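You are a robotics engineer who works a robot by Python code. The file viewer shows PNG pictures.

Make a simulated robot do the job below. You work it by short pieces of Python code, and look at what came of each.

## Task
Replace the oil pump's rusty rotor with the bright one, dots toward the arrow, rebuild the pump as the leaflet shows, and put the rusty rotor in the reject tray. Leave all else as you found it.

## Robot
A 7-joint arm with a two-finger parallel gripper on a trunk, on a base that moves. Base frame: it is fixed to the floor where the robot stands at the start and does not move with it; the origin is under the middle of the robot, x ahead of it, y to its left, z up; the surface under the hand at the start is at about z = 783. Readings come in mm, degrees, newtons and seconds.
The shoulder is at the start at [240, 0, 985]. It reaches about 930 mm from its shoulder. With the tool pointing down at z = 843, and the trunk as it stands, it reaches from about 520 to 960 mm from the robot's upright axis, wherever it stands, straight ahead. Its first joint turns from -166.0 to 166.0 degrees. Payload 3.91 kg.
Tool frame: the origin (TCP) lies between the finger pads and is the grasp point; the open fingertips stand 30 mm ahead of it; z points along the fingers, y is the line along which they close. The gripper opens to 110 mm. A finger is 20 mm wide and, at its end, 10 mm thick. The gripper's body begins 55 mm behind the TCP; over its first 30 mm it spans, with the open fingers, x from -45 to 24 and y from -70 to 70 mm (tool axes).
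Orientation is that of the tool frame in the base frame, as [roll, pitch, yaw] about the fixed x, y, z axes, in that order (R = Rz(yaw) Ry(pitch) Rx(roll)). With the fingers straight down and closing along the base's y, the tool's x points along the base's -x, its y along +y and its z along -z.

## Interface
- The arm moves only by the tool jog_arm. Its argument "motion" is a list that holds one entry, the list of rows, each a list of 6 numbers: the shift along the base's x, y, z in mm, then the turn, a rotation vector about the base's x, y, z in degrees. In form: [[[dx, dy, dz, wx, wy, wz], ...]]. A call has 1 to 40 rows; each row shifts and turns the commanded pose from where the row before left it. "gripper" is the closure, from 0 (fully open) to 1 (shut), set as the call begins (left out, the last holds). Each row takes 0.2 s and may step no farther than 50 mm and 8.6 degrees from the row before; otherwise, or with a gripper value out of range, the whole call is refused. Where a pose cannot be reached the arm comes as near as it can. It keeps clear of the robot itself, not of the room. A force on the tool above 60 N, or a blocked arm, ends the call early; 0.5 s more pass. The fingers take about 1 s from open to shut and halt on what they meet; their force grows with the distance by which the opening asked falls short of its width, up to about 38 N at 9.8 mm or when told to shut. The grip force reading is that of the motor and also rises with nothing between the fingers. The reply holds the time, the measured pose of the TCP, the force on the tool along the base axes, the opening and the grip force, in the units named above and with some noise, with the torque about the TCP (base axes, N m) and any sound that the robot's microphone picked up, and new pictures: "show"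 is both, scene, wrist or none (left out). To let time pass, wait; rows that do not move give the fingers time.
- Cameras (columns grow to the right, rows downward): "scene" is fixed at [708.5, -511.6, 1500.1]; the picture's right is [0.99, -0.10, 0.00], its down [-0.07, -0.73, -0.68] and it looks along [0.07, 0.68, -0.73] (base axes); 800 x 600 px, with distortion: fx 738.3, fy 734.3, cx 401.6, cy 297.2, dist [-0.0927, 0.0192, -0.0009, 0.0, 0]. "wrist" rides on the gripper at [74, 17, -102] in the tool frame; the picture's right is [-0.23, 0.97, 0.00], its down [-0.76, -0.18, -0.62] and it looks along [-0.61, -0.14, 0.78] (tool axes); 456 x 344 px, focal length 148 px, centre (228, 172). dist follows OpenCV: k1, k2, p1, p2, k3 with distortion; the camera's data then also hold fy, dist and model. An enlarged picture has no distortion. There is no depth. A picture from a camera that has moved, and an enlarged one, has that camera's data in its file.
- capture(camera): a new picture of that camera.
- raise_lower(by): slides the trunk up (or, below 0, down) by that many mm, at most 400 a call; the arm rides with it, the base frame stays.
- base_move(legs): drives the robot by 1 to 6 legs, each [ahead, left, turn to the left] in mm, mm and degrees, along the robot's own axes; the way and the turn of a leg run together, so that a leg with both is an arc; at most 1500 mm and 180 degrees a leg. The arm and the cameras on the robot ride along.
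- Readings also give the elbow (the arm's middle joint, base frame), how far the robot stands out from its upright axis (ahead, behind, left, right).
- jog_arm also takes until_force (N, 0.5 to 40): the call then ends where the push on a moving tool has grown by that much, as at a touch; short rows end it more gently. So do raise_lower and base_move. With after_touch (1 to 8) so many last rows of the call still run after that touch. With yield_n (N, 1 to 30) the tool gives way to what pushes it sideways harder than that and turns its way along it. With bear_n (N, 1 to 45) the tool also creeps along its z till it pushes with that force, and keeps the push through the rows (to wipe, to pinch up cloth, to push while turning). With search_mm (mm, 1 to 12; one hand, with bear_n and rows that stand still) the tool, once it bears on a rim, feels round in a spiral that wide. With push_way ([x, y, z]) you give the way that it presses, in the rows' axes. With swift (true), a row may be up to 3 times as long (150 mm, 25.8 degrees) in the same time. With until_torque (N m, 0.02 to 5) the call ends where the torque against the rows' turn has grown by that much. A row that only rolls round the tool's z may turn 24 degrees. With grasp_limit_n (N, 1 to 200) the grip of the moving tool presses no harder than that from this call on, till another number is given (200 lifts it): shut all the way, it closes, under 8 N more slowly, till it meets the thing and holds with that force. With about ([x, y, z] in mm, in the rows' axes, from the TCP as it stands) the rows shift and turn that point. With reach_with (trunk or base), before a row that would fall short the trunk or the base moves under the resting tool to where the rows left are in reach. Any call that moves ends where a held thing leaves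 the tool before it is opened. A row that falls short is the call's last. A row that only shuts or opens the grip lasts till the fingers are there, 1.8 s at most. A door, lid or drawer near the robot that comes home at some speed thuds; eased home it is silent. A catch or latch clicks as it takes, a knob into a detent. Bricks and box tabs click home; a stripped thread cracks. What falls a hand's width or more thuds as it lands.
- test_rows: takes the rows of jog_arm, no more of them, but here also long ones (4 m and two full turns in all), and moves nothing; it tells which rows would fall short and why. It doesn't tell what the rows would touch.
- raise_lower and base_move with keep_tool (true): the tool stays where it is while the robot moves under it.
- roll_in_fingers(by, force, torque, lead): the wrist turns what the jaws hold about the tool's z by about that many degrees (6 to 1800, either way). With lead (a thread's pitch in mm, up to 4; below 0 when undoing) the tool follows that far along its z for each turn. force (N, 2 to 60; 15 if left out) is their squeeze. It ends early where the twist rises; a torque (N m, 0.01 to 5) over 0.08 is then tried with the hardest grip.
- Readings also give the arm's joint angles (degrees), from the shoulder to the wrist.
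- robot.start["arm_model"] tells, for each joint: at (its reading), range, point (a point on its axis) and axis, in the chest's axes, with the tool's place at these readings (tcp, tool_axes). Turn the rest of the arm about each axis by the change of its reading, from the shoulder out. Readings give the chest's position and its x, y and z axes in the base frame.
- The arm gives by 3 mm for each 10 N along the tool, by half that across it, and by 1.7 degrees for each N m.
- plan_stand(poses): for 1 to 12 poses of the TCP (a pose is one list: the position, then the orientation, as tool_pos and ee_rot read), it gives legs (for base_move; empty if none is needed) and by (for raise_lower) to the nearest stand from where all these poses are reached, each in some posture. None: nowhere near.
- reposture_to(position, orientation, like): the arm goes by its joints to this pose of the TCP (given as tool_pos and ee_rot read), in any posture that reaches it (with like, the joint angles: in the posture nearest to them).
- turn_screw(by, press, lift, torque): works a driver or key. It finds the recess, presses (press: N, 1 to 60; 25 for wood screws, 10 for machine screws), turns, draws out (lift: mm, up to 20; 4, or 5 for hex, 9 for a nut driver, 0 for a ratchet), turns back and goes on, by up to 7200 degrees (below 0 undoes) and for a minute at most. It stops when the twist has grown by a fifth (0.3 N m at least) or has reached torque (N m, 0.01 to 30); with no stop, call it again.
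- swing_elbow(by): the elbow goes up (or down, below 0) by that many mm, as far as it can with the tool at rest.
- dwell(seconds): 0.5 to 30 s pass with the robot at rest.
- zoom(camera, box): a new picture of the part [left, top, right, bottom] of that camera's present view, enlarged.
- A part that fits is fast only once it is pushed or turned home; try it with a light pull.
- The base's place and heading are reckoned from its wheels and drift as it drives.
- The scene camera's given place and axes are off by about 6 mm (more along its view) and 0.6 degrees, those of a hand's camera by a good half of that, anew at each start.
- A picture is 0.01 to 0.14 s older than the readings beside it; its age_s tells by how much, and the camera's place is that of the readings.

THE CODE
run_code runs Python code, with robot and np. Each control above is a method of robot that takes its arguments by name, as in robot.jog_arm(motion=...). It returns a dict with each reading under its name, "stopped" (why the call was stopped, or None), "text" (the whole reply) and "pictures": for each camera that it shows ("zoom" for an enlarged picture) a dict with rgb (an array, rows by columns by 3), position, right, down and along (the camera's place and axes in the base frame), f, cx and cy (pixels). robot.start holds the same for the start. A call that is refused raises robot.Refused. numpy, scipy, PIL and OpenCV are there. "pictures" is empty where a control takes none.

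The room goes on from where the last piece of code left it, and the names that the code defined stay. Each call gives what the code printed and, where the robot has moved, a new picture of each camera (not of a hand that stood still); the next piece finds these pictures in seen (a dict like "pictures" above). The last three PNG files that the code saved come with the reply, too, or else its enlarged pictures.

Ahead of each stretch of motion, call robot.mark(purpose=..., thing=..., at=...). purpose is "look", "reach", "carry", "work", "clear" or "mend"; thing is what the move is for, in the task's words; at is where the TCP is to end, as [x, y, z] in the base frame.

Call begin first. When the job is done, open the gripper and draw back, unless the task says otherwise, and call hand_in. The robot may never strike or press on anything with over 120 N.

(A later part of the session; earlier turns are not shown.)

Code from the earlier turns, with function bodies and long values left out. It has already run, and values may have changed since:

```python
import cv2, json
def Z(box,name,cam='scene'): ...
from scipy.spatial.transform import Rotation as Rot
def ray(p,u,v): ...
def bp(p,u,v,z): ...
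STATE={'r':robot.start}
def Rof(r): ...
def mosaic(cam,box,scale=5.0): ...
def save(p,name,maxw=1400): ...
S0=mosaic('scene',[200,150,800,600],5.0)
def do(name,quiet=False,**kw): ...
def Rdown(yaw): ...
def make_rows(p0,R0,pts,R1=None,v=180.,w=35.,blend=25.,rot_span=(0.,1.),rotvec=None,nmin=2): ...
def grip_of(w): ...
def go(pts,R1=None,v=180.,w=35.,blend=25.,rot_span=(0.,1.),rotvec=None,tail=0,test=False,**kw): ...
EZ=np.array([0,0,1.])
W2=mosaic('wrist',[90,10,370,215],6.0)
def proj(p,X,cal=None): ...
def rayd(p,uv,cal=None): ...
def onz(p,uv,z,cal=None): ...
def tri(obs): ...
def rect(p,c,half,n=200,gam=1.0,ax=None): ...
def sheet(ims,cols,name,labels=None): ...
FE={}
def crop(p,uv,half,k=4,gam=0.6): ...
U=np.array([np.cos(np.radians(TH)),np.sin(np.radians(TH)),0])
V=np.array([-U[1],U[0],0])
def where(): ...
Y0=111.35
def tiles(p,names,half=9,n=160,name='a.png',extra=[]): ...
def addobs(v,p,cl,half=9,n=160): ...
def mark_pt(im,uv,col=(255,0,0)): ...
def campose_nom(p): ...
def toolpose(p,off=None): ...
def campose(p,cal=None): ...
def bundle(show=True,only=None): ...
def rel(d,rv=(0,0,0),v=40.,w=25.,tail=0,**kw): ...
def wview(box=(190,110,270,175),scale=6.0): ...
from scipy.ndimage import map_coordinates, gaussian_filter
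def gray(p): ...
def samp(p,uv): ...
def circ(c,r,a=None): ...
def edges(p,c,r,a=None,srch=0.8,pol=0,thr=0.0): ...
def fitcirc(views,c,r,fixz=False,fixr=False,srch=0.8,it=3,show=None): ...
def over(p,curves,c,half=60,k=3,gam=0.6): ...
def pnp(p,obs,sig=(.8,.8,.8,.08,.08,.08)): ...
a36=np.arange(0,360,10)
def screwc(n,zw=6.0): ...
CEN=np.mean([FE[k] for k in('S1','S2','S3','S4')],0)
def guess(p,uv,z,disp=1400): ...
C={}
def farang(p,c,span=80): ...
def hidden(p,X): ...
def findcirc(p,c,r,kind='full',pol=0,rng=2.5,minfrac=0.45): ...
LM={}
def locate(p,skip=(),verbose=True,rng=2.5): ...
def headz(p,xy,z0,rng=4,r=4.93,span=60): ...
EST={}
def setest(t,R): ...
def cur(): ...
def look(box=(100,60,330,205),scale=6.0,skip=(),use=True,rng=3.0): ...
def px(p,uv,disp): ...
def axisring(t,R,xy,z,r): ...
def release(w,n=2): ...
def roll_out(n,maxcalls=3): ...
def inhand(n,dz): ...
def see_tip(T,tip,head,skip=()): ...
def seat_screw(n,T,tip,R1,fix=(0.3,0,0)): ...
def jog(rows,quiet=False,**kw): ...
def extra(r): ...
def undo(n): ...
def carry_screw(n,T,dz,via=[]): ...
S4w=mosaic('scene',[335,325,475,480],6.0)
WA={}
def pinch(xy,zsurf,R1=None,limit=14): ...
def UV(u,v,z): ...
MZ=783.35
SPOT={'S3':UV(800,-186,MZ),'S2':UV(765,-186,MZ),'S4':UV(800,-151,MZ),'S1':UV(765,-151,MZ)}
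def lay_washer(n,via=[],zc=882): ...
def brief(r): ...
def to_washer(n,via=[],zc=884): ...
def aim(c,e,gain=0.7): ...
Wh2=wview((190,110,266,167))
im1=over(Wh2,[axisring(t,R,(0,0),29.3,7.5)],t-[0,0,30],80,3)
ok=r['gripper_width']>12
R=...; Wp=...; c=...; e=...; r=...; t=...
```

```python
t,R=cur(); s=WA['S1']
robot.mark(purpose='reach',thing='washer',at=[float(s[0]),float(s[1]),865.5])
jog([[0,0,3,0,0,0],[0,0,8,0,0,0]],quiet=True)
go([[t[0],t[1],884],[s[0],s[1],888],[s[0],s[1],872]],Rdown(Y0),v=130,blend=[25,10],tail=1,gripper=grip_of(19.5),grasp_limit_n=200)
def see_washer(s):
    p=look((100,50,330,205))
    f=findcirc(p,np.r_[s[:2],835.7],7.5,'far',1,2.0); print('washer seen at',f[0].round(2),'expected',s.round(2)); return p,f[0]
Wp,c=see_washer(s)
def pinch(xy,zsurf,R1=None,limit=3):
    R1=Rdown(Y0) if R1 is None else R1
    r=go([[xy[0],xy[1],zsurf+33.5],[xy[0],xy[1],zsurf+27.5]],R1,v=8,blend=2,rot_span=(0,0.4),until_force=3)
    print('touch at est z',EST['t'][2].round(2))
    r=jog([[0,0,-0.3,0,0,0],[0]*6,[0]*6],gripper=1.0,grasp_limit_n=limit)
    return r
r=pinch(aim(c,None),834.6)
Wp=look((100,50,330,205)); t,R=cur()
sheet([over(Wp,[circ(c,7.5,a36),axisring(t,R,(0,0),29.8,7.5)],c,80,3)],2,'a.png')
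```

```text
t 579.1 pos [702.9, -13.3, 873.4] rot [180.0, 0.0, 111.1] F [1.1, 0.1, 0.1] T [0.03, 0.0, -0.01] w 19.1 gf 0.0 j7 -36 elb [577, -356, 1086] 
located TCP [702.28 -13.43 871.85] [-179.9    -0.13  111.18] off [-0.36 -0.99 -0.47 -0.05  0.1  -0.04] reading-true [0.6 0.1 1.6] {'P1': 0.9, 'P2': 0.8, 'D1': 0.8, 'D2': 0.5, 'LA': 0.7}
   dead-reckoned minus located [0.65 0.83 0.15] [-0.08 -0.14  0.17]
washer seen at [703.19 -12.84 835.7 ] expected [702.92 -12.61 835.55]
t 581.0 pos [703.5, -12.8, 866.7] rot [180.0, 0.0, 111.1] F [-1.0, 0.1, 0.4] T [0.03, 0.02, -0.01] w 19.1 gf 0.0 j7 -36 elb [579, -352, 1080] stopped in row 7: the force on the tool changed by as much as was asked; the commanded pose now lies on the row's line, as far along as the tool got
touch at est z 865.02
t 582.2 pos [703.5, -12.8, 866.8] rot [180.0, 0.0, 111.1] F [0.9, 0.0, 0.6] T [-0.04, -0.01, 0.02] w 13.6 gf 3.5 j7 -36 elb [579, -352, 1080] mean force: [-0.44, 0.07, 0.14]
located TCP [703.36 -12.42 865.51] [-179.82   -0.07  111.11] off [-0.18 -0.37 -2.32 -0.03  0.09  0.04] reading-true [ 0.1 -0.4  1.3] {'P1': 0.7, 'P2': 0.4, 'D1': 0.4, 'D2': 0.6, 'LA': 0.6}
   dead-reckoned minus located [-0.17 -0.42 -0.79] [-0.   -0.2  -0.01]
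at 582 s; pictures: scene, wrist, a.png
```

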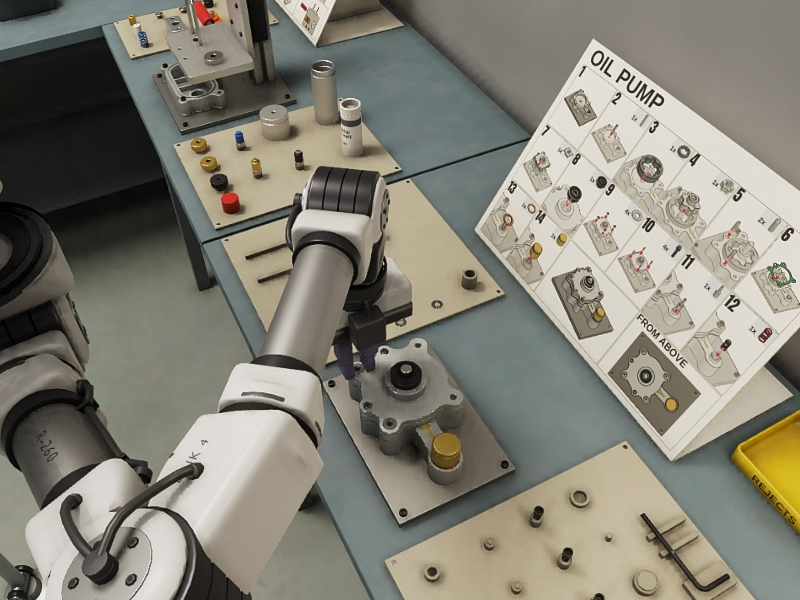

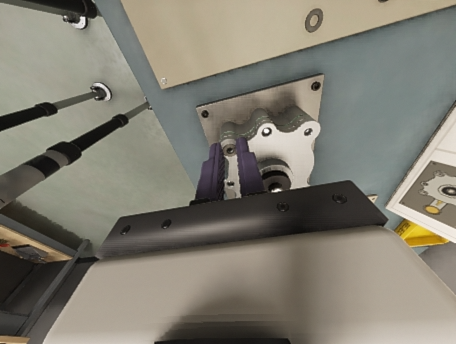

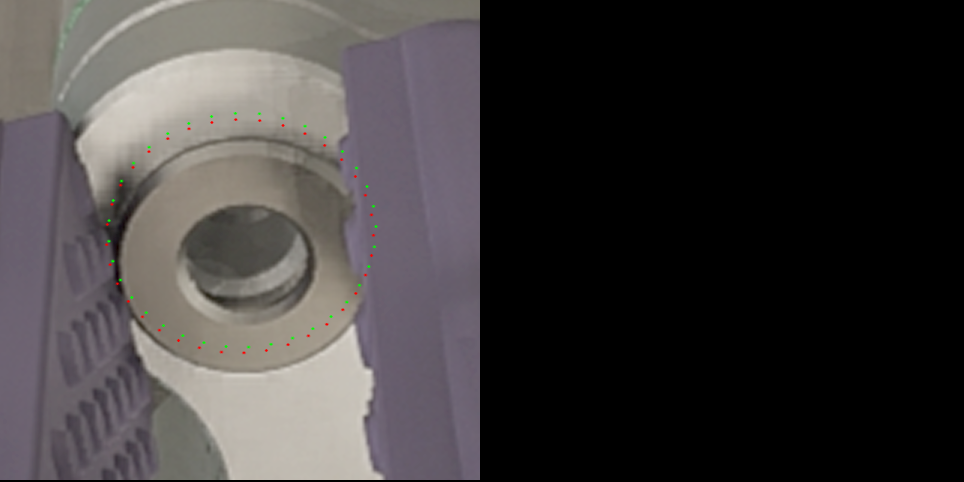

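```python
def lay_washer(n,via):
    g=SPOT[n]; t,R=cur()
    robot.mark(purpose='carry',thing='washer (to the mat)',at=[float(g[0]),float(g[1]),814.5])
    r=go([[t[0],t[1],873]]+via+[[g[0],g[1],MZ+40],[g[0],g[1],MZ+35]],Rdown(Y0),v=130,blend=[4]+[15]*len(via)+[4])
    if r['stopped']: return r
    r=go([g[0],g[1],MZ+27],v=8,until_force=3)
    print('touch at est z',EST['t'][2].round(2))
    return r
r=lay_washer('S1',[UV(668,-232,873),UV(700,-195,828)])
Wh2=wview((190,110,266,167)); t,R=toolpose(Wh2); sheet([over(Wh2,[axisring(t,R,(0,0),29.8,7.5)],t-[0,0,30],80,3)],1,'a.png')
```

```text
t 584.7 pos [766.9, 137.7, 818.7] rot [179.9, 0.0, 111.6] F [-0.2, 0.4, -0.2] T [0.0, -0.04, 0.05] w 13.6 gf 3.0 j7 -26 elb [707, -217, 1071] 
t 586.3 pos [767.9, 137.6, 815.8] rot [179.8, -0.1, 111.6] F [0.0, -0.7, 0.9] T [0.0, -0.02, -0.03] w 13.6 gf 3.1 j7 -26 elb [709, -222, 1069] stopped in row 6: the force on the tool changed by as much as was asked; the commanded pose now lies on the row's line, as far along as the tool got
touch at est z 814.09
at 586 s; pictures: scene, wrist, a.png
```

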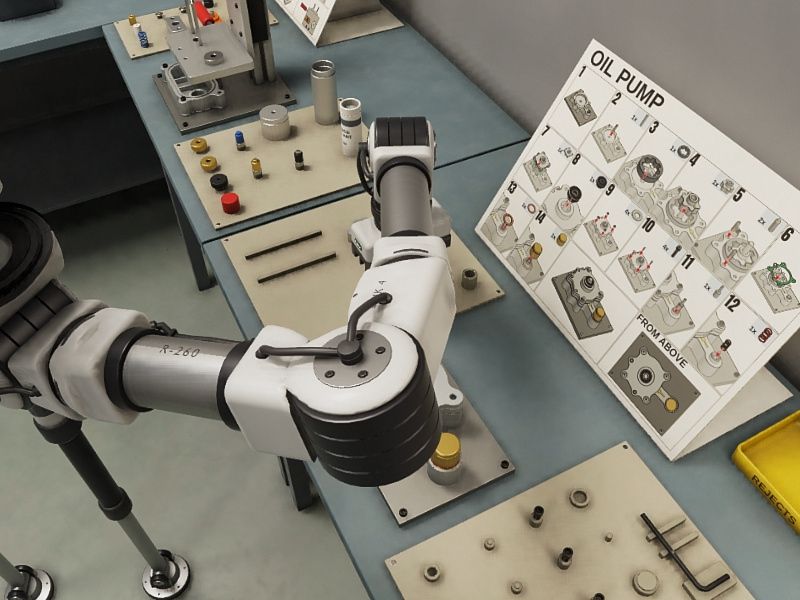

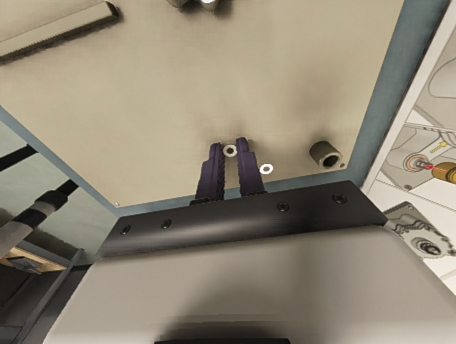

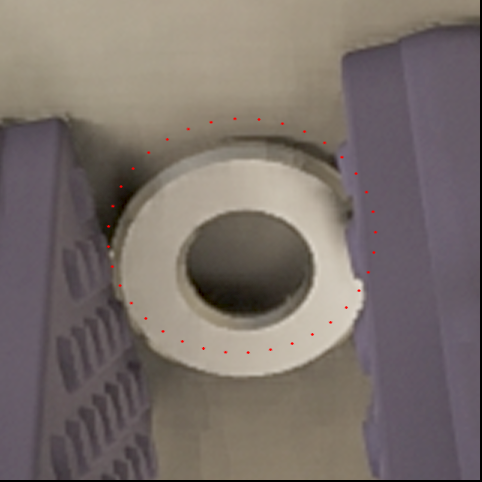

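```python
t,R=cur(); s=WA['S4']
robot.mark(purpose='clear',thing='washer on the mat',at=[float(t[0]),float(t[1]),840.0]); release(19.5,1)
robot.mark(purpose='reach',thing='washer',at=[float(s[0]),float(s[1]),865.5])
tg=s+1.2*V
go([[t[0],t[1],912],[tg[0],tg[1],912],[tg[0],tg[1],872]],Rdown(Y0),v=150,blend=[35,18],tail=1)
Wp,c=see_washer(s)
r=pinch(aim(c+1.2*V,None),834.6)
Wp=look((100,50,330,205)); t,R=cur()
im1=over(Wp,[circ(c,7.5,a36),axisring(t,R,(-1.3,0),29.8,7.5)],c,80,3)
sheet([im1],1,'a.png')
```

```text
t 590.2 pos [732.4, -86.1, 872.6] rot [179.8, -0.1, 111.6] F [0.5, 0.1, 0.0] T [0.0, 0.0, 0.01] w 19.8 gf 0.0 j7 -50 elb [530, -384, 1050] 
located TCP [732.01 -86.58 871.86] [179.93  -0.03 111.51] off [ 0.59 -0.28 -1.11 -0.06  0.04 -0.12] reading-true [0.4 0.5 0.7] {'P3': 0.8, 'P4': 0.7, 'D2': 0.6}
   dead-reckoned minus located [-0.25  0.21  0.14] [-0.05  0.06 -0.16]
washer seen at [732.35 -87.46 835.7 ] expected [732.2  -87.49 835.55]
t 592.3 pos [732.1, -85.8, 866.8] rot [179.8, -0.1, 111.6] F [-0.6, 0.5, -0.5] T [0.01, -0.02, 0.01] w 19.8 gf 0.0 j7 -50 elb [530, -386, 1047] stopped in row 8: the force on the tool changed by as much as was asked; the commanded pose now lies on the row's line, as far along as the tool got
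touch at est z 865.09
t 594.9 pos [732.1, -85.8, 866.8] rot [179.8, 0.0, 111.5] F [0.5, 0.6, -0.6] T [0.0, -0.01, -0.03] w 1.2 gf 4.8 j7 -50 elb [528, -387, 1048] mean force: [0.09, 0.15, -0.03]
located TCP [731.86 -86.59 865.44] [179.85  -0.13 111.31] off [-0.42  0.14 -1.04 -0.01  0.02 -0.04] reading-true [0.2 0.8 1.4] {'P3': 0.3, 'D2': 0.1}
   dead-reckoned minus located [ 0.05  0.25 -0.65] [-0.01 -0.06  0.29]
at 595 s; pictures: scene, wrist, a.png
```

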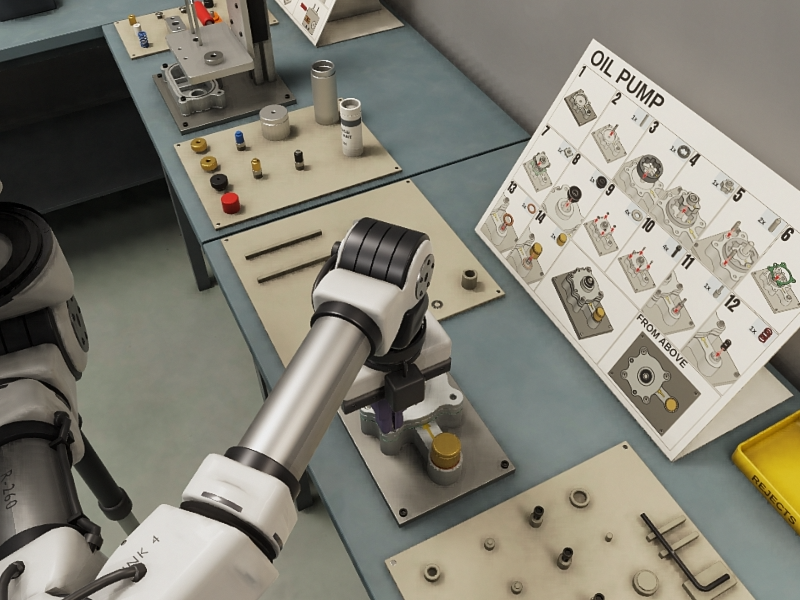

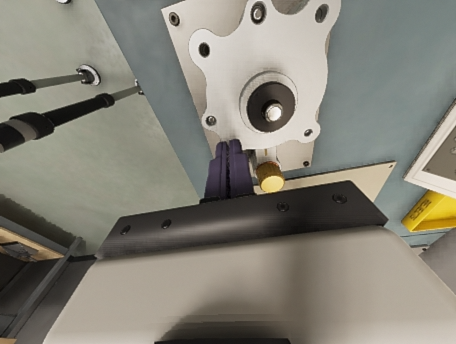

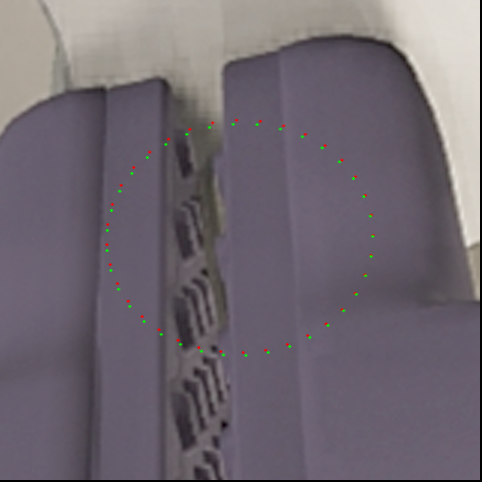

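```python
Sx=mosaic('scene',[340,380,440,455],6.0)
Wx=wview((200,125,260,170))
sheet([over(Sx,[],c+[0,0,5],100,3),over(Wx,[],c+[0,0,8],100,3)],2,'a.png')
```

```text
at 595 s; pictures: a.png
```

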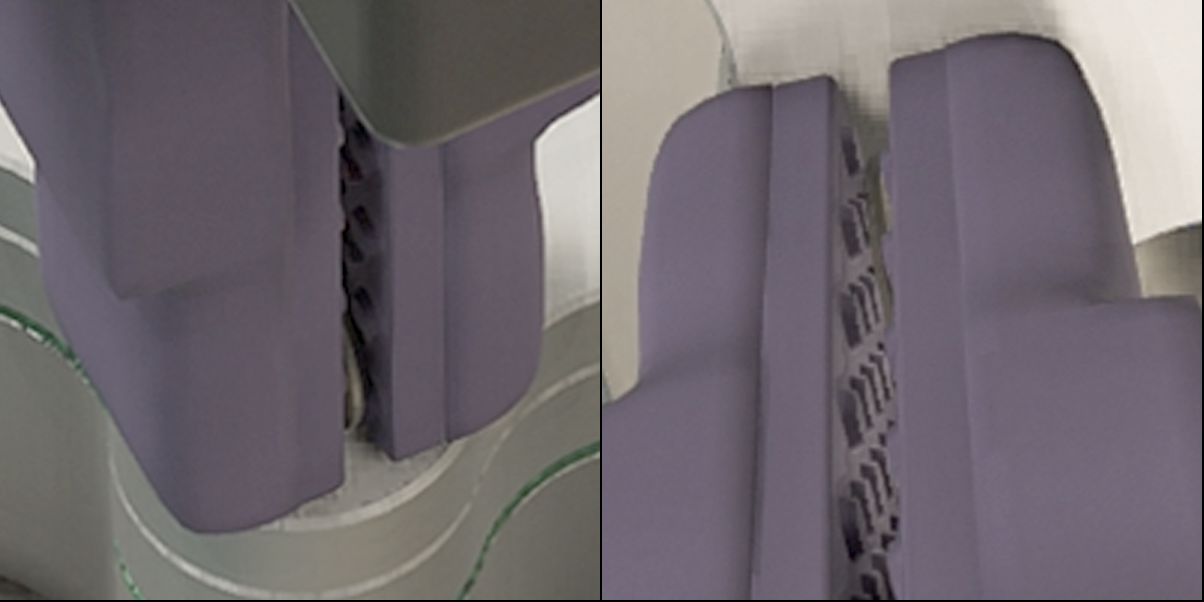

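```python
R1=Rot.from_rotvec(-15*V,degrees=True).as_matrix()@Rdown(Y0)
tipg=UV(812,-151,MZ); g=tipg-31*R1[:,2]; t,R=cur()
robot.mark(purpose='mend',thing='washer (lay it flat on the mat)',at=[float(g[0]),float(g[1]),float(g[2]+3)])
r=go([[t[0],t[1],912],[g[0],g[1],905],g+[0,0,10]],R1,v=140,blend=[15,35],rot_span=(0.2,0.9))
if not r['stopped']:
    r=go(g+[0,0,-2],v=8,until_force=2.5)
    release(6.5,2)
    t,R=cur()
    robot.mark(purpose='clear',thing='washer on the mat',at=[float(t[0]),float(t[1]),860.0])
    r=go([t-25*R1[:,2]-3*U],v=25,tail=1)
    Wx=wview((160,90,300,190)); save(Wx,'a.png',700)
```

```text
t 598.6 pos [804.4, 152.7, 822.8] rot [165.3, 0.3, 111.2] F [0.0, -0.2, 0.3] T [-0.02, -0.02, -0.03] w 1.7 gf 4.7 j7 -21 elb [705, -217, 1072] 
t 600.7 pos [804.0, 152.6, 817.7] rot [165.3, 0.3, 111.2] F [0.2, 0.1, 0.4] T [0.02, 0.0, -0.02] w 1.7 gf 4.8 j7 -20 elb [707, -221, 1070] stopped in row 8: the force on the tool changed by as much as was asked; the commanded pose now lies on the row's line, as far along as the tool got
t 603.5 pos [795.4, 148.5, 840.8] rot [165.1, 0.3, 111.1] F [0.0, -0.2, -0.7] T [0.0, 0.03, 0.03] w 7.2 gf 0.1 j7 -21 elb [700, -226, 1082]
at 603 s; pictures: scene, wrist, a.png
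```

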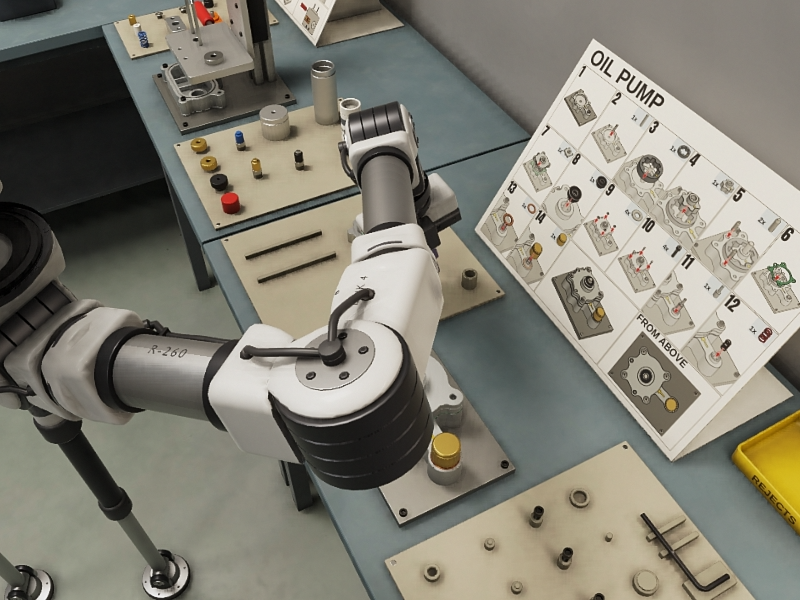

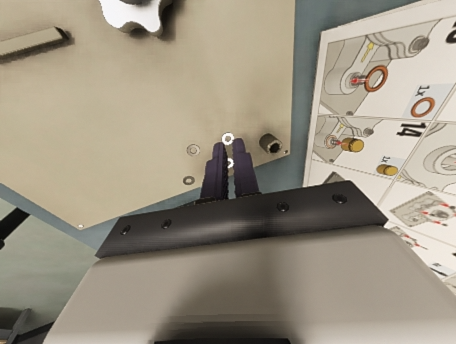

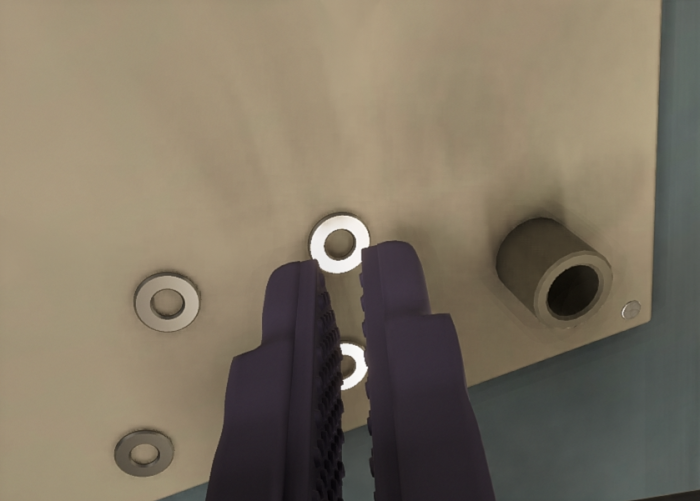

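```python
AX=np.array([754.35,-39.42])
x,med,k=fitcirc([(S4w,np.r_[np.arange(-40,30,3),np.arange(150,215,3)],0),(W2,np.r_[np.arange(-50,10,3),np.arange(150,230,3)],0)],np.r_[AX,847.5],22,srch=1.2); print('boss',x,med,k)
cv=[circ(np.r_[AX,847.5],22,a36),circ(np.r_[AX,849],17,a36),circ(np.r_[AX,856.8],16.4,a36),circ(np.r_[AX,834.6],22,a36)]
im=over(S4w,cv,np.r_[AX,848],150,2)
t,R=cur()
robot.mark(purpose='reach',thing='shaft seal',at=[754.35,-39.4,880.5])
go([[t[0]-5,t[1],915],[AX[0],AX[1],915],[AX[0],AX[1],897]],Rdown(Y0),v=140,blend=[35,10],rot_span=(0,0.8),gripper=grip_of(48),grasp_limit_n=200,tail=1)
Wp=look((100,50,330,205))
sheet([im,over(Wp,cv,np.r_[AX,848],150,2)],2,'a.png')
```

```text
boss [754.513 -39.29  847.339  21.726] 0.0692450455344833 77
t 606.4 pos [754.4, -39.7, 899.9] rot [180.0, -0.3, 111.4] F [-0.4, -0.6, 0.1] T [-0.01, 0.04, -0.01] w 47.6 gf 0.0 j7 -46 elb [578, -353, 1075] 
located TCP [754.87 -39.34 897.65] [179.9   -0.28 111.3 ] off [-0.37 -0.5  -0.93 -0.11  0.01 -0.01] reading-true [-0.5 -0.4  2.3] {'P1': 1.3, 'P4': 0.7, 'D1': 0.5, 'D2': 0.8}
   dead-reckoned minus located [-0.52 -0.08 -0.65] [-0.3  -0.01  0.05]
at 606 s; pictures: scene, wrist, a.png
```

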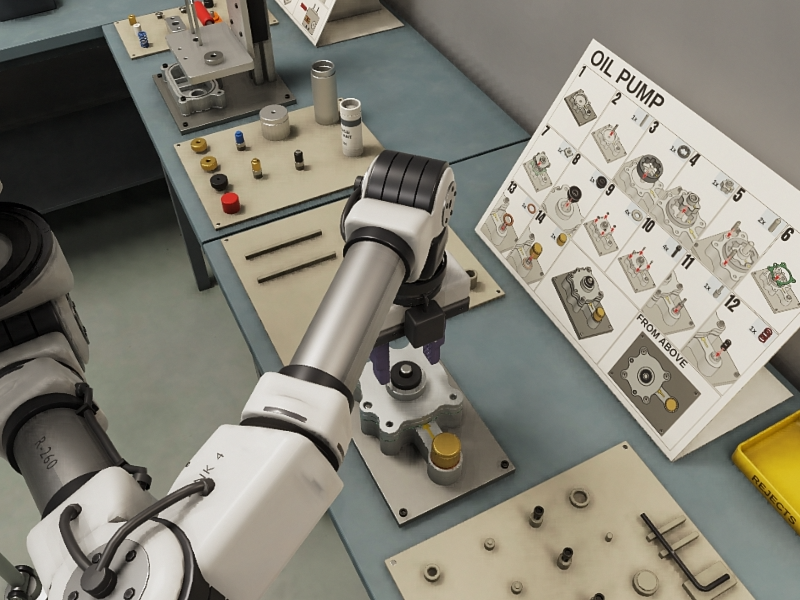

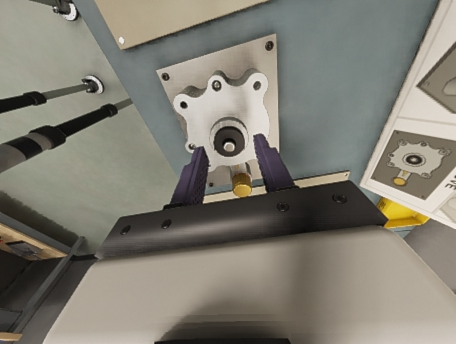

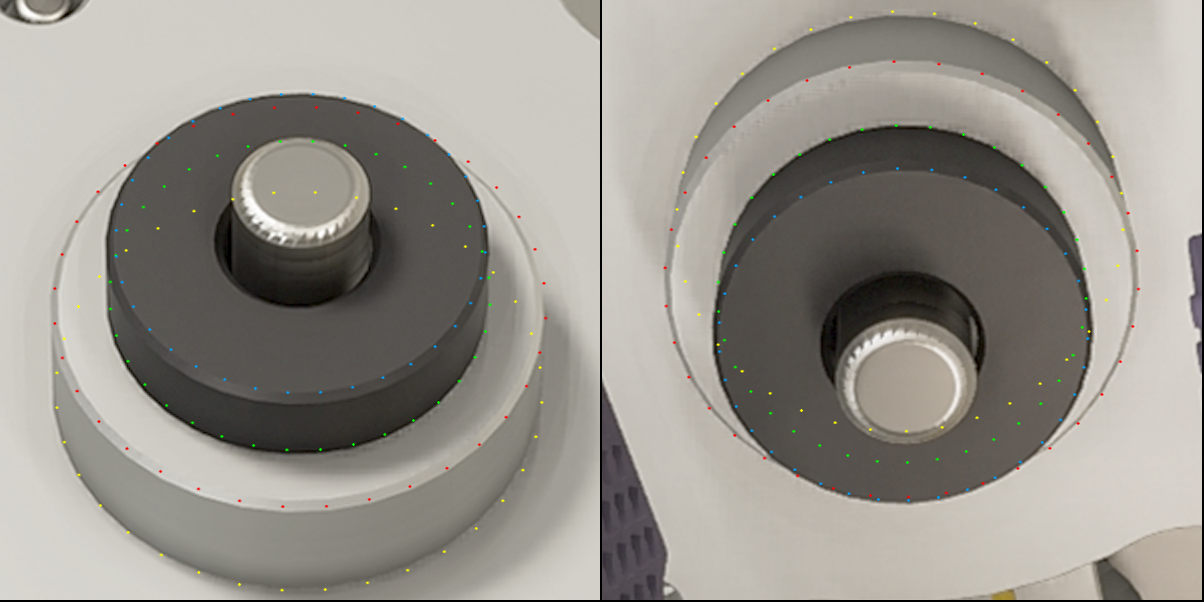

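```python
LM['shaft']=(np.r_[AX,864.0],5.95,'far',0)
r=go([[AX[0]+0.15,AX[1],888],[AX[0]+0.15,AX[1],880.6]],Rdown(Y0),v=30,blend=3,rot_span=(0,0.5))
r=jog(np.zeros((2,6)),gripper=1.0)
Wg=look((100,50,330,205),skip=('shaft',)); SEAL_GRIP=cur()
robot.mark(purpose='work',thing='shaft seal (pull out)',at=[754.4,-39.4,900.0])
r=rel([0,0,6],v=6,until_force=20,tail=2)
Wp=look((100,50,330,205),skip=('shaft','D1','D2')); Sx=mosaic('scene',[345,330,478,430],6.0)
cv2_=cv+[circ(C['D1'][0][:3],4.47,a36),circ(C['D2'][0][:3],4.47,a36)]
sheet([over(Sx,cv2_,np.r_[AX,848],300,1),over(Wp,cv2_,np.r_[AX,848],300,1)],2,'a.png')
```

```text
t 607.5 pos [756.0, -38.9, 881.5] rot [-179.9, 0.2, 111.4] F [0.1, 0.1, 0.4] T [0.04, 0.03, -0.01] w 47.6 gf 0.1 j7 -45 elb [583, -357, 1070] 
t 608.7 pos [755.9, -38.9, 881.6] rot [-179.8, 0.2, 111.4] F [0.0, 1.6, 0.0] T [0.04, 0.02, 0.04] w 32.7 gf 38.0 j7 -45 elb [583, -357, 1070] mean force: [-0.09, -0.13, -0.2]
located TCP [754.37 -39.23 879.89] [-179.88    0.05  111.39] off [ 0.32 -0.13 -1.11 -0.06 -0.08 -0.01] reading-true [1.5 0.3 1.7] {'P1': 1.1, 'D1': 0.5, 'D2': 0.8}
   dead-reckoned minus located [ 0.13 -0.19  0.71] [ 0.08 -0.09 -0.04]
t 610.9 pos [754.9, -40.1, 887.7] rot [-179.8, 0.2, 111.4] F [0.0, 0.3, -3.1] T [-0.02, -0.03, -0.01] w 32.7 gf 37.6 j7 -45 elb [579, -353, 1072] mean force: [0.15, -0.04, -2.64]
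located TCP [754.77 -39.43 886.86] [-179.81    0.07  111.21] off [ 1.19 -1.54 -0.15 -0.02 -0.02  0.01] reading-true [ 0.1 -0.7  0.8] {'P1': 0.1}
   dead-reckoned minus located [-0.4   0.2  -0.98] [ 0.05 -0.06  0.19]
at 611 s; pictures: scene, wrist, a.png
```

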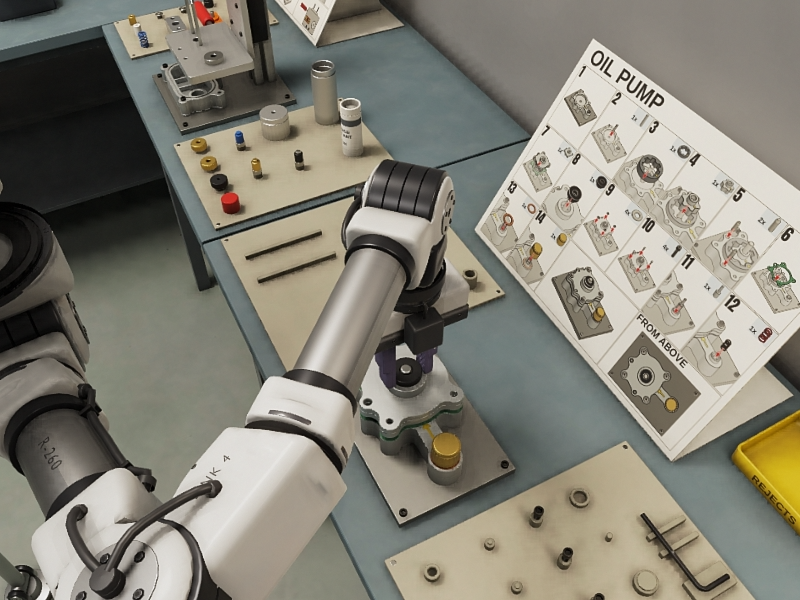

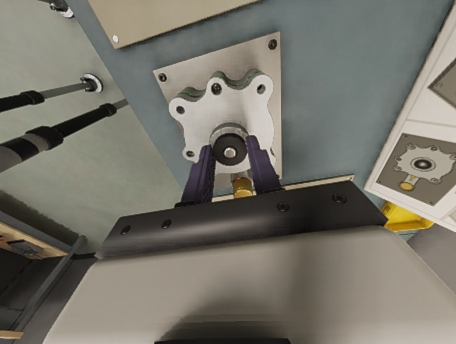

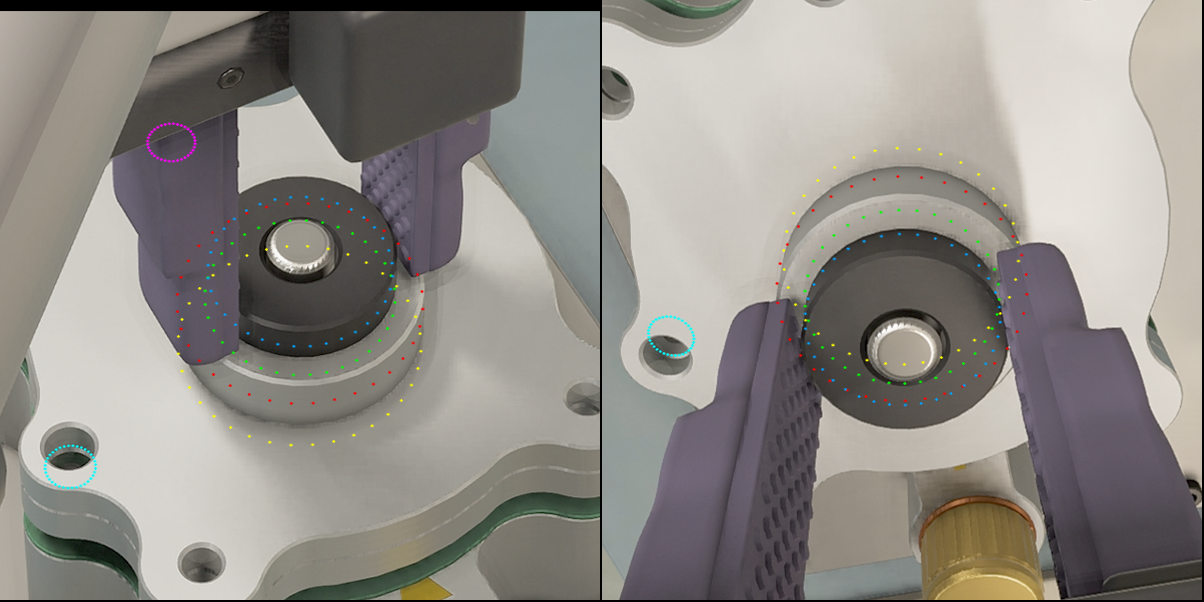

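```python
A=wview((190,110,266,167)); r=do('dwell',quiet=True,seconds=3); print(brief(r),extra(r)); B=wview((190,110,266,167))
ga=cv2.cvtColor(A['rgb'],cv2.COLOR_RGB2GRAY).astype(np.float32); gb=cv2.cvtColor(B['rgb'],cv2.COLOR_RGB2GRAY).astype(np.float32)
print(ga.shape,cv2.phaseCorrelate(ga[40:170,130:330].copy(),gb[40:170,130:330].copy()))
for I in (ga,gb):
    col=gaussian_filter(I[:,225:245].mean(1),1.0); g=np.abs(np.gradient(col)); pk=[i for i in range(2,len(g)-2) if g[i]>2 and g[i]>=g[i-1] and g[i]>g[i+1]]
    print([round(float(i+0.5*(g[i-1]-g[i+1])/(g[i-1]-2*g[i]+g[i+1])),2) for i in pk])
sheet([A['rgb'],B['rgb']],2,'a.png')
```

```text
t 613.9 pos [754.9, -40.1, 887.6] rot [-179.8, 0.2, 111.4] F [-0.1, 0.6, -3.0] T [-0.03, 0.0, 0.03] w 32.7 gf 38.0 j7 -45 elb [579, -353, 1072] mean force: [-0.05, -0.01, -3.02]
(343, 455) ((0.020314792352778, 0.48646032234759673), 1.0077112398500796)
[74.51, 78.81, 102.23, 109.1, 132.24, 137.03, 158.17, 164.88, 217.54, 226.19, 232.29, 237.71, 283.89, 288.37, 293.92, 337.14]
[74.46, 78.63, 102.21, 109.17, 132.29, 137.0, 158.14, 164.85, 217.49, 226.94, 233.02, 238.45, 284.55, 288.93, 293.96, 337.14]
at 614 s; pictures: scene, wrist, a.png
```

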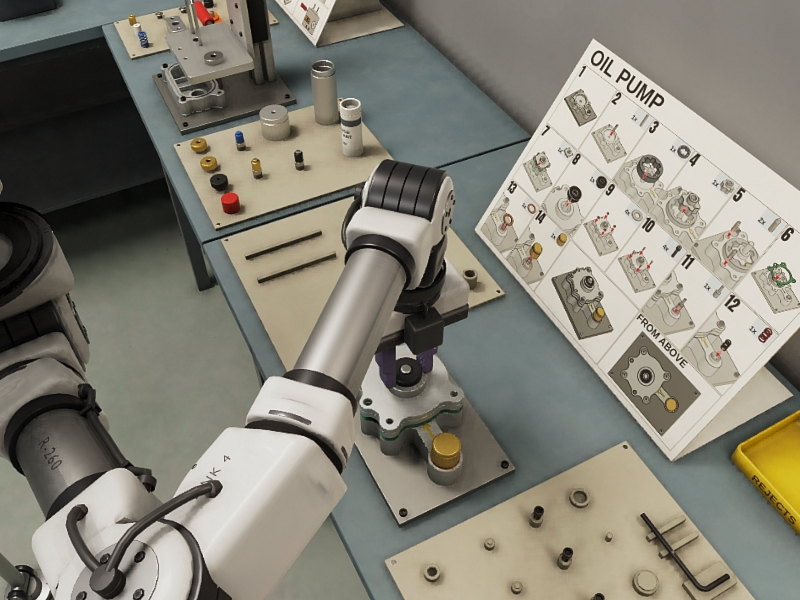

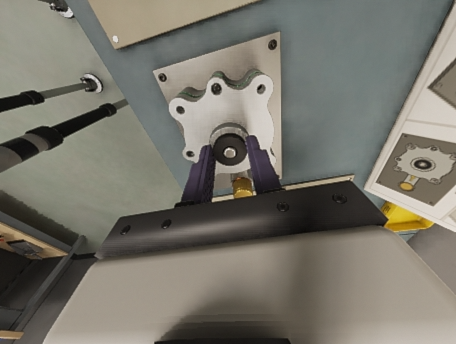

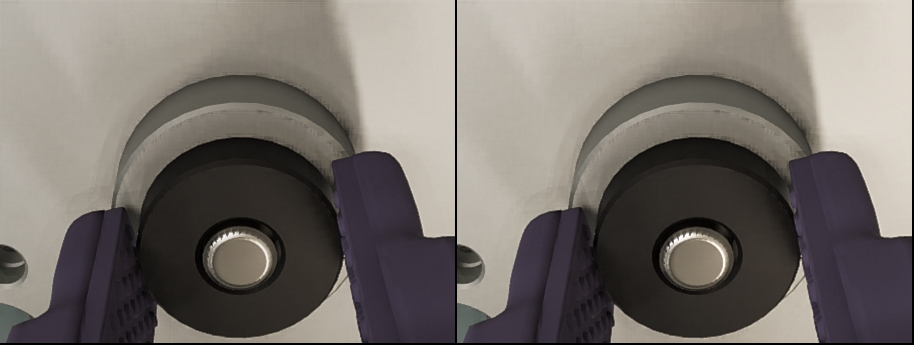

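```python
for uv in[(146,303),(317,243)]:
    X=guess(S0,uv,790); print('rail u,v',X@U,X@V)
COVER_DROP=UV(668,-142,0)
robot.mark(purpose='carry',thing='pump cover with its seal (to the mat)',at=[float(COVER_DROP[0]),float(COVER_DROP[1]),842.0])
t,R=cur(); setest([754.5,-39.3,886.2],R)
r=rel([0,0,42],v=18,until_force=7)
if not r['stopped']:
    t,R=cur(); g=COVER_DROP
    r=go([[t[0],t[1],940],[g[0],g[1],940],[g[0],g[1],850]],v=90,blend=[8,35])
    if not r['stopped']:
        r=go([g[0],g[1],836],v=8,until_force=4,tail=0)
        print(EST['t'])
Wp=wview((100,50,330,205)); save(Wp,'a.png',900)
```

```text
rail u,v 609.53972664444 -42.88927897934412
rail u,v 719.2576944255156 -42.32982956934172
t 617.3 pos [754.3, -38.8, 929.8] rot [-179.8, 0.2, 111.4] F [-0.5, -1.1, -4.1] T [-0.01, -0.03, -0.02] w 32.7 gf 37.5 j7 -46 elb [579, -349, 1091] 
t 621.3 pos [672.7, 110.4, 849.9] rot [-179.8, 0.2, 111.4] F [-0.1, 0.3, -2.6] T [-0.03, -0.03, -0.01] w 32.7 gf 37.7 j7 -14 elb [687, -251, 1074] 
t 623.0 pos [674.3, 110.4, 845.5] rot [-179.8, 0.2, 111.4] F [0.2, -0.5, -2.5] T [0.01, -0.03, 0.01] w 32.7 gf 38.1 j7 -14 elb [689, -250, 1072] stopped in row 6: the force on the tool changed by as much as was asked; the commanded pose now lies on the row's line, as far along as the tool got
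[673.855 110.94  843.782]
at 623 s; pictures: scene, wrist, a.png
```

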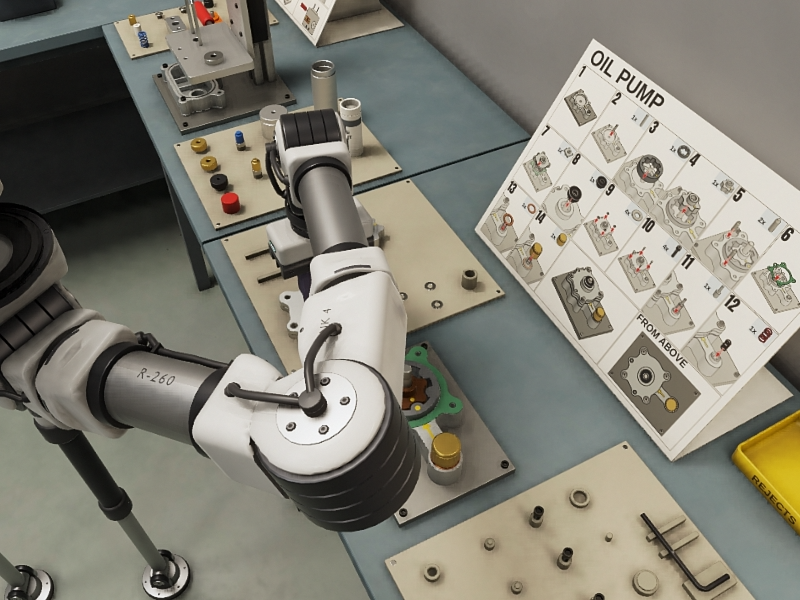

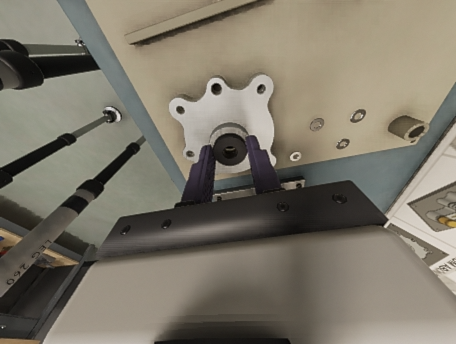

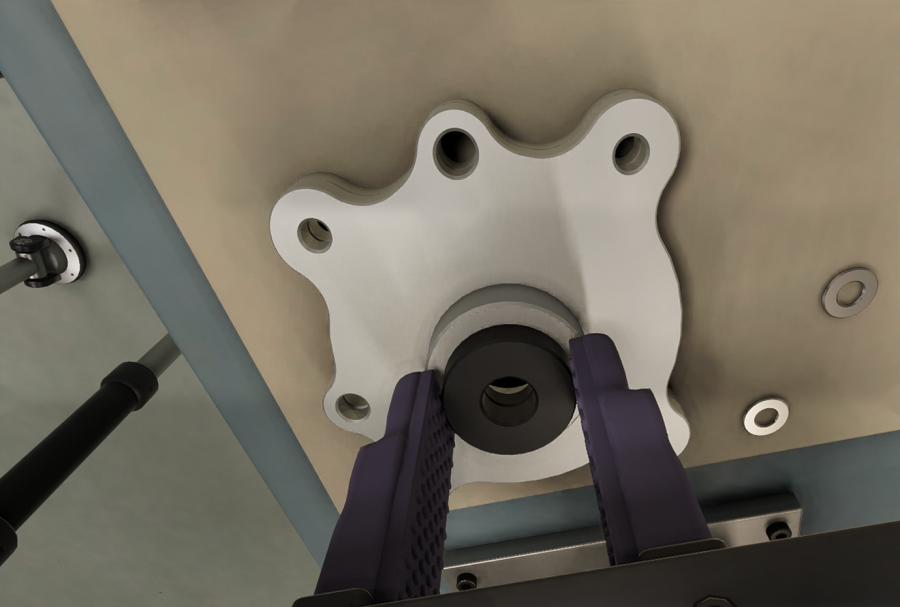

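```python
Wcov=Wp
robot.mark(purpose='clear',thing='pump cover on the mat',at=[673.9,110.9,880.0])
r=jog([[0,0,-0.8,0,0,0],[0]*6]); COVER_POSE=cur()
release(42,1); t,R=cur()
for k in('D1','D2'): LM.pop(k)
robot.mark(purpose='reach',thing='rusty rotor',at=[754.35,-39.4,852.0])
go([[t[0],t[1],915],[AX[0],AX[1],915],[AX[0],AX[1],900]],Rdown(Y0),v=140,blend=[35,10],tail=1)
Wo=look((100,50,330,205),skip=('shaft',)); So=mosaic('scene',[345,330,478,440],6.0)
save(Wo,'a.png',1200); save(So,'b.png')
```

```text
t 623.4 pos [674.3, 110.4, 845.5] rot [-179.8, 0.2, 111.4] F [-0.7, -0.5, -0.4] T [0.01, 0.03, -0.02] w 32.7 gf 38.1 j7 -14 elb [689, -250, 1072] 
t 626.9 pos [754.0, -39.6, 903.3] rot [179.7, 0.3, 111.3] F [0.5, 0.2, 0.6] T [0.02, -0.01, 0.01] w 41.7 gf 0.0 j7 -45 elb [579, -358, 1064] 
located TCP [753.83 -39.6  902.09] [179.61   0.07 111.34] off [-0.24 -0.33 -1.72  0.02  0.   -0.01] reading-true [0.2 0.  1.2] {'P1': 0.2, 'P4': 0.5}
   dead-reckoned minus located [ 0.52  0.18 -2.09] [-0.07  0.39  0.01]
at 627 s; pictures: scene, wrist, a.png, b.png
```

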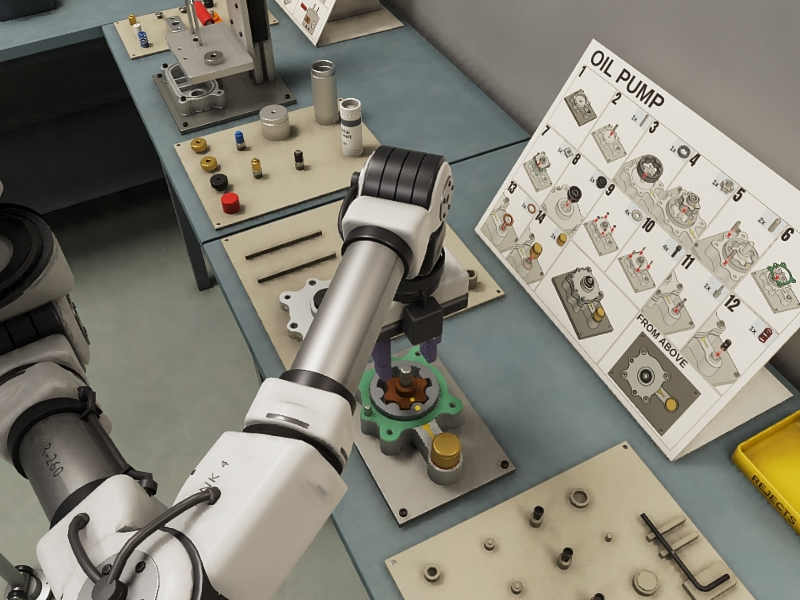

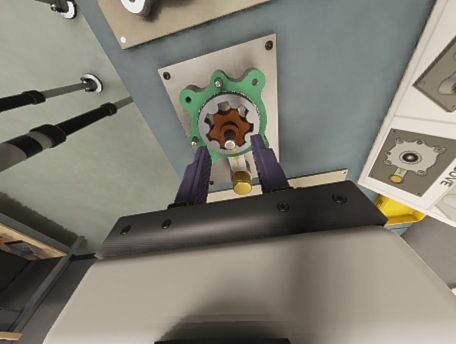

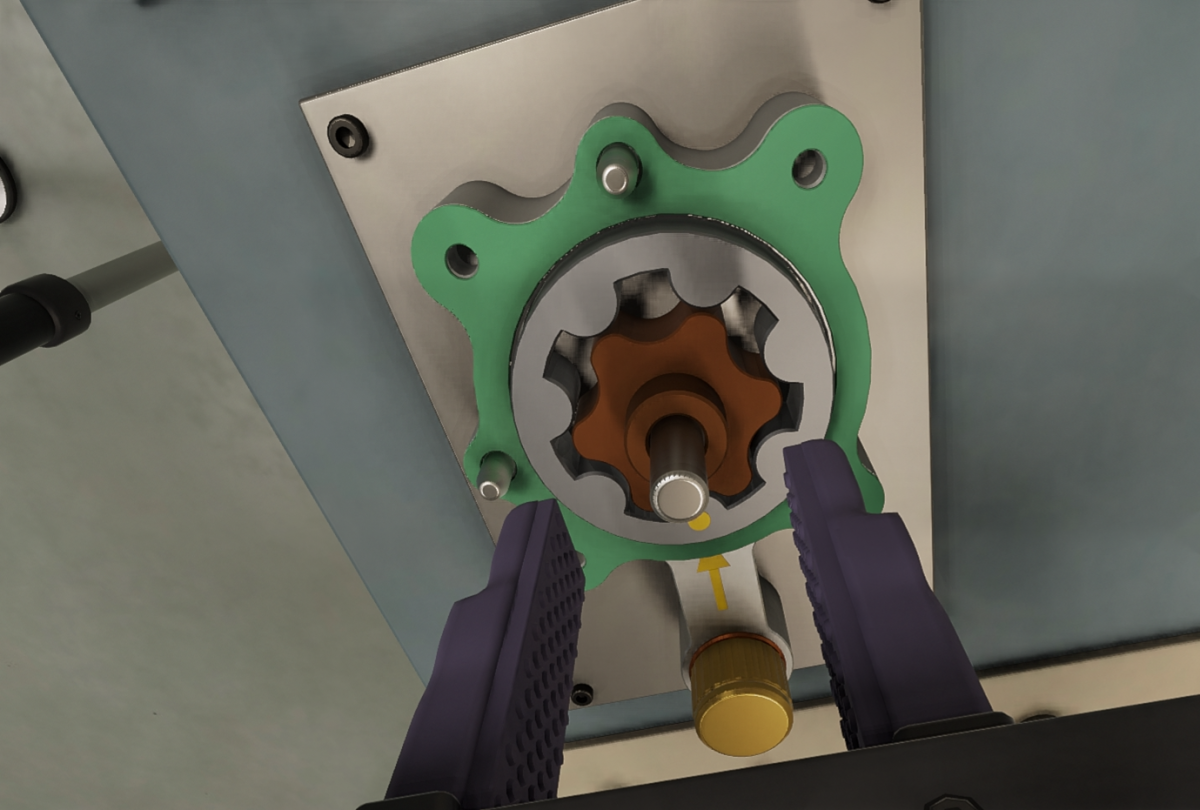

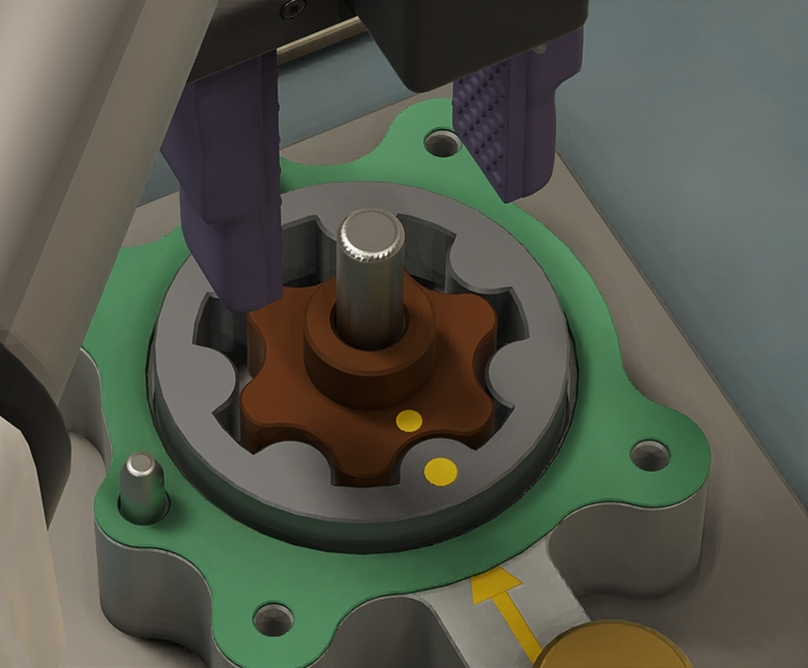

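```python
def yellow(p,c,rad=6):
    uv=proj(p,c); h=int(rad*p['f']/np.linalg.norm(c-p['position'])); x0,y0=int(uv[0])-h,int(uv[1])-h
    im=p['rgb'][y0:y0+2*h,x0:x0+2*h].astype(float); m=((im[...,1]-im[...,2])>55)&(im[...,1]>0.62*im[...,0])
    n,lab,st,ce=cv2.connectedComponentsWithStats(m.astype(np.uint8)); k=1+np.argmin(np.linalg.norm(ce[1:]-h,axis=1)+1000*(st[1:,4]<15))
    return ce[k]+[x0,y0],st[k]
# outer rotor rim
x,med,k=fitcirc([(So,np.arange(20,75,2),0),(Wo,np.arange(215,300,2),0),(So,np.arange(130,170,2),0),(Wo,np.arange(150,215,2),0)],np.r_[CEN[:2],827.5],38,srch=2.0); print('outer',x,med,k); OUT=x
Xo,e=tri([(So,(441,472)),(Wo,px(Wo,(699,520),1200))]); print('outer dot',Xo,e)
Xh,e=tri([(So,(650,455)),(Wo,proj(Wo,np.r_[FE['S3'][:2],821]))]);
for n,uv in(('S2',(442,142)),('S3',(650,455)),('S4',(273,619))):
    o,d=rayd(So,uv); s_=((FE[n][:2]-o[:2])@d[:2])/(d[:2]@d[:2]); print(n,o+s_*d)
x,med,k=fitcirc([(So,None,0),(Wo,None,0)],np.r_[FE['S2'][:2],821],3.6,srch=0.8); print('gasket hole',x,med,k); GZ=x[2]
x,med,k=fitcirc([(So,np.arange(180,360,3),0),(Wo,np.arange(10,190,3),0)],np.r_[AX,838],11.3,srch=1.5); print('hub',x,med,k); HUB=x
cv=[circ(OUT[:3],OUT[3],a36),circ(HUB[:3],HUB[3],a36),circ(np.r_[AX,Xo[2]],HUB[3],a36)]
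sheet([over(So,cv,np.r_[AX,830],300,1),over(Wo,cv,np.r_[AX,830],300,1)],2,'a.png')
sheet([rect(So,np.r_[CEN[:2],Xo[2]],45,600,0.7,(U,V)),rect(Wo,np.r_[CEN[:2],Xo[2]],45,600,0.7,(U,V))],2,'b.png')
```

```text
outer [753.232 -36.548 826.724  37.521] 0.059363505583924336 123
outer dot [764.568 -65.5   826.866] [0.0525389848100539, 0.05253898481013613]
S2 [774.27   14.595 818.901]
S3 [803.503 -59.997 818.26 ]
S4 [732.287 -87.574 818.518]
gasket hole [774.3    14.84  819.836   3.446] 0.06802885254214575 84
hub [754.383 -39.498 838.096  11.948] 0.042937043728315416 109
at 627 s; pictures: a.png, b.png
```

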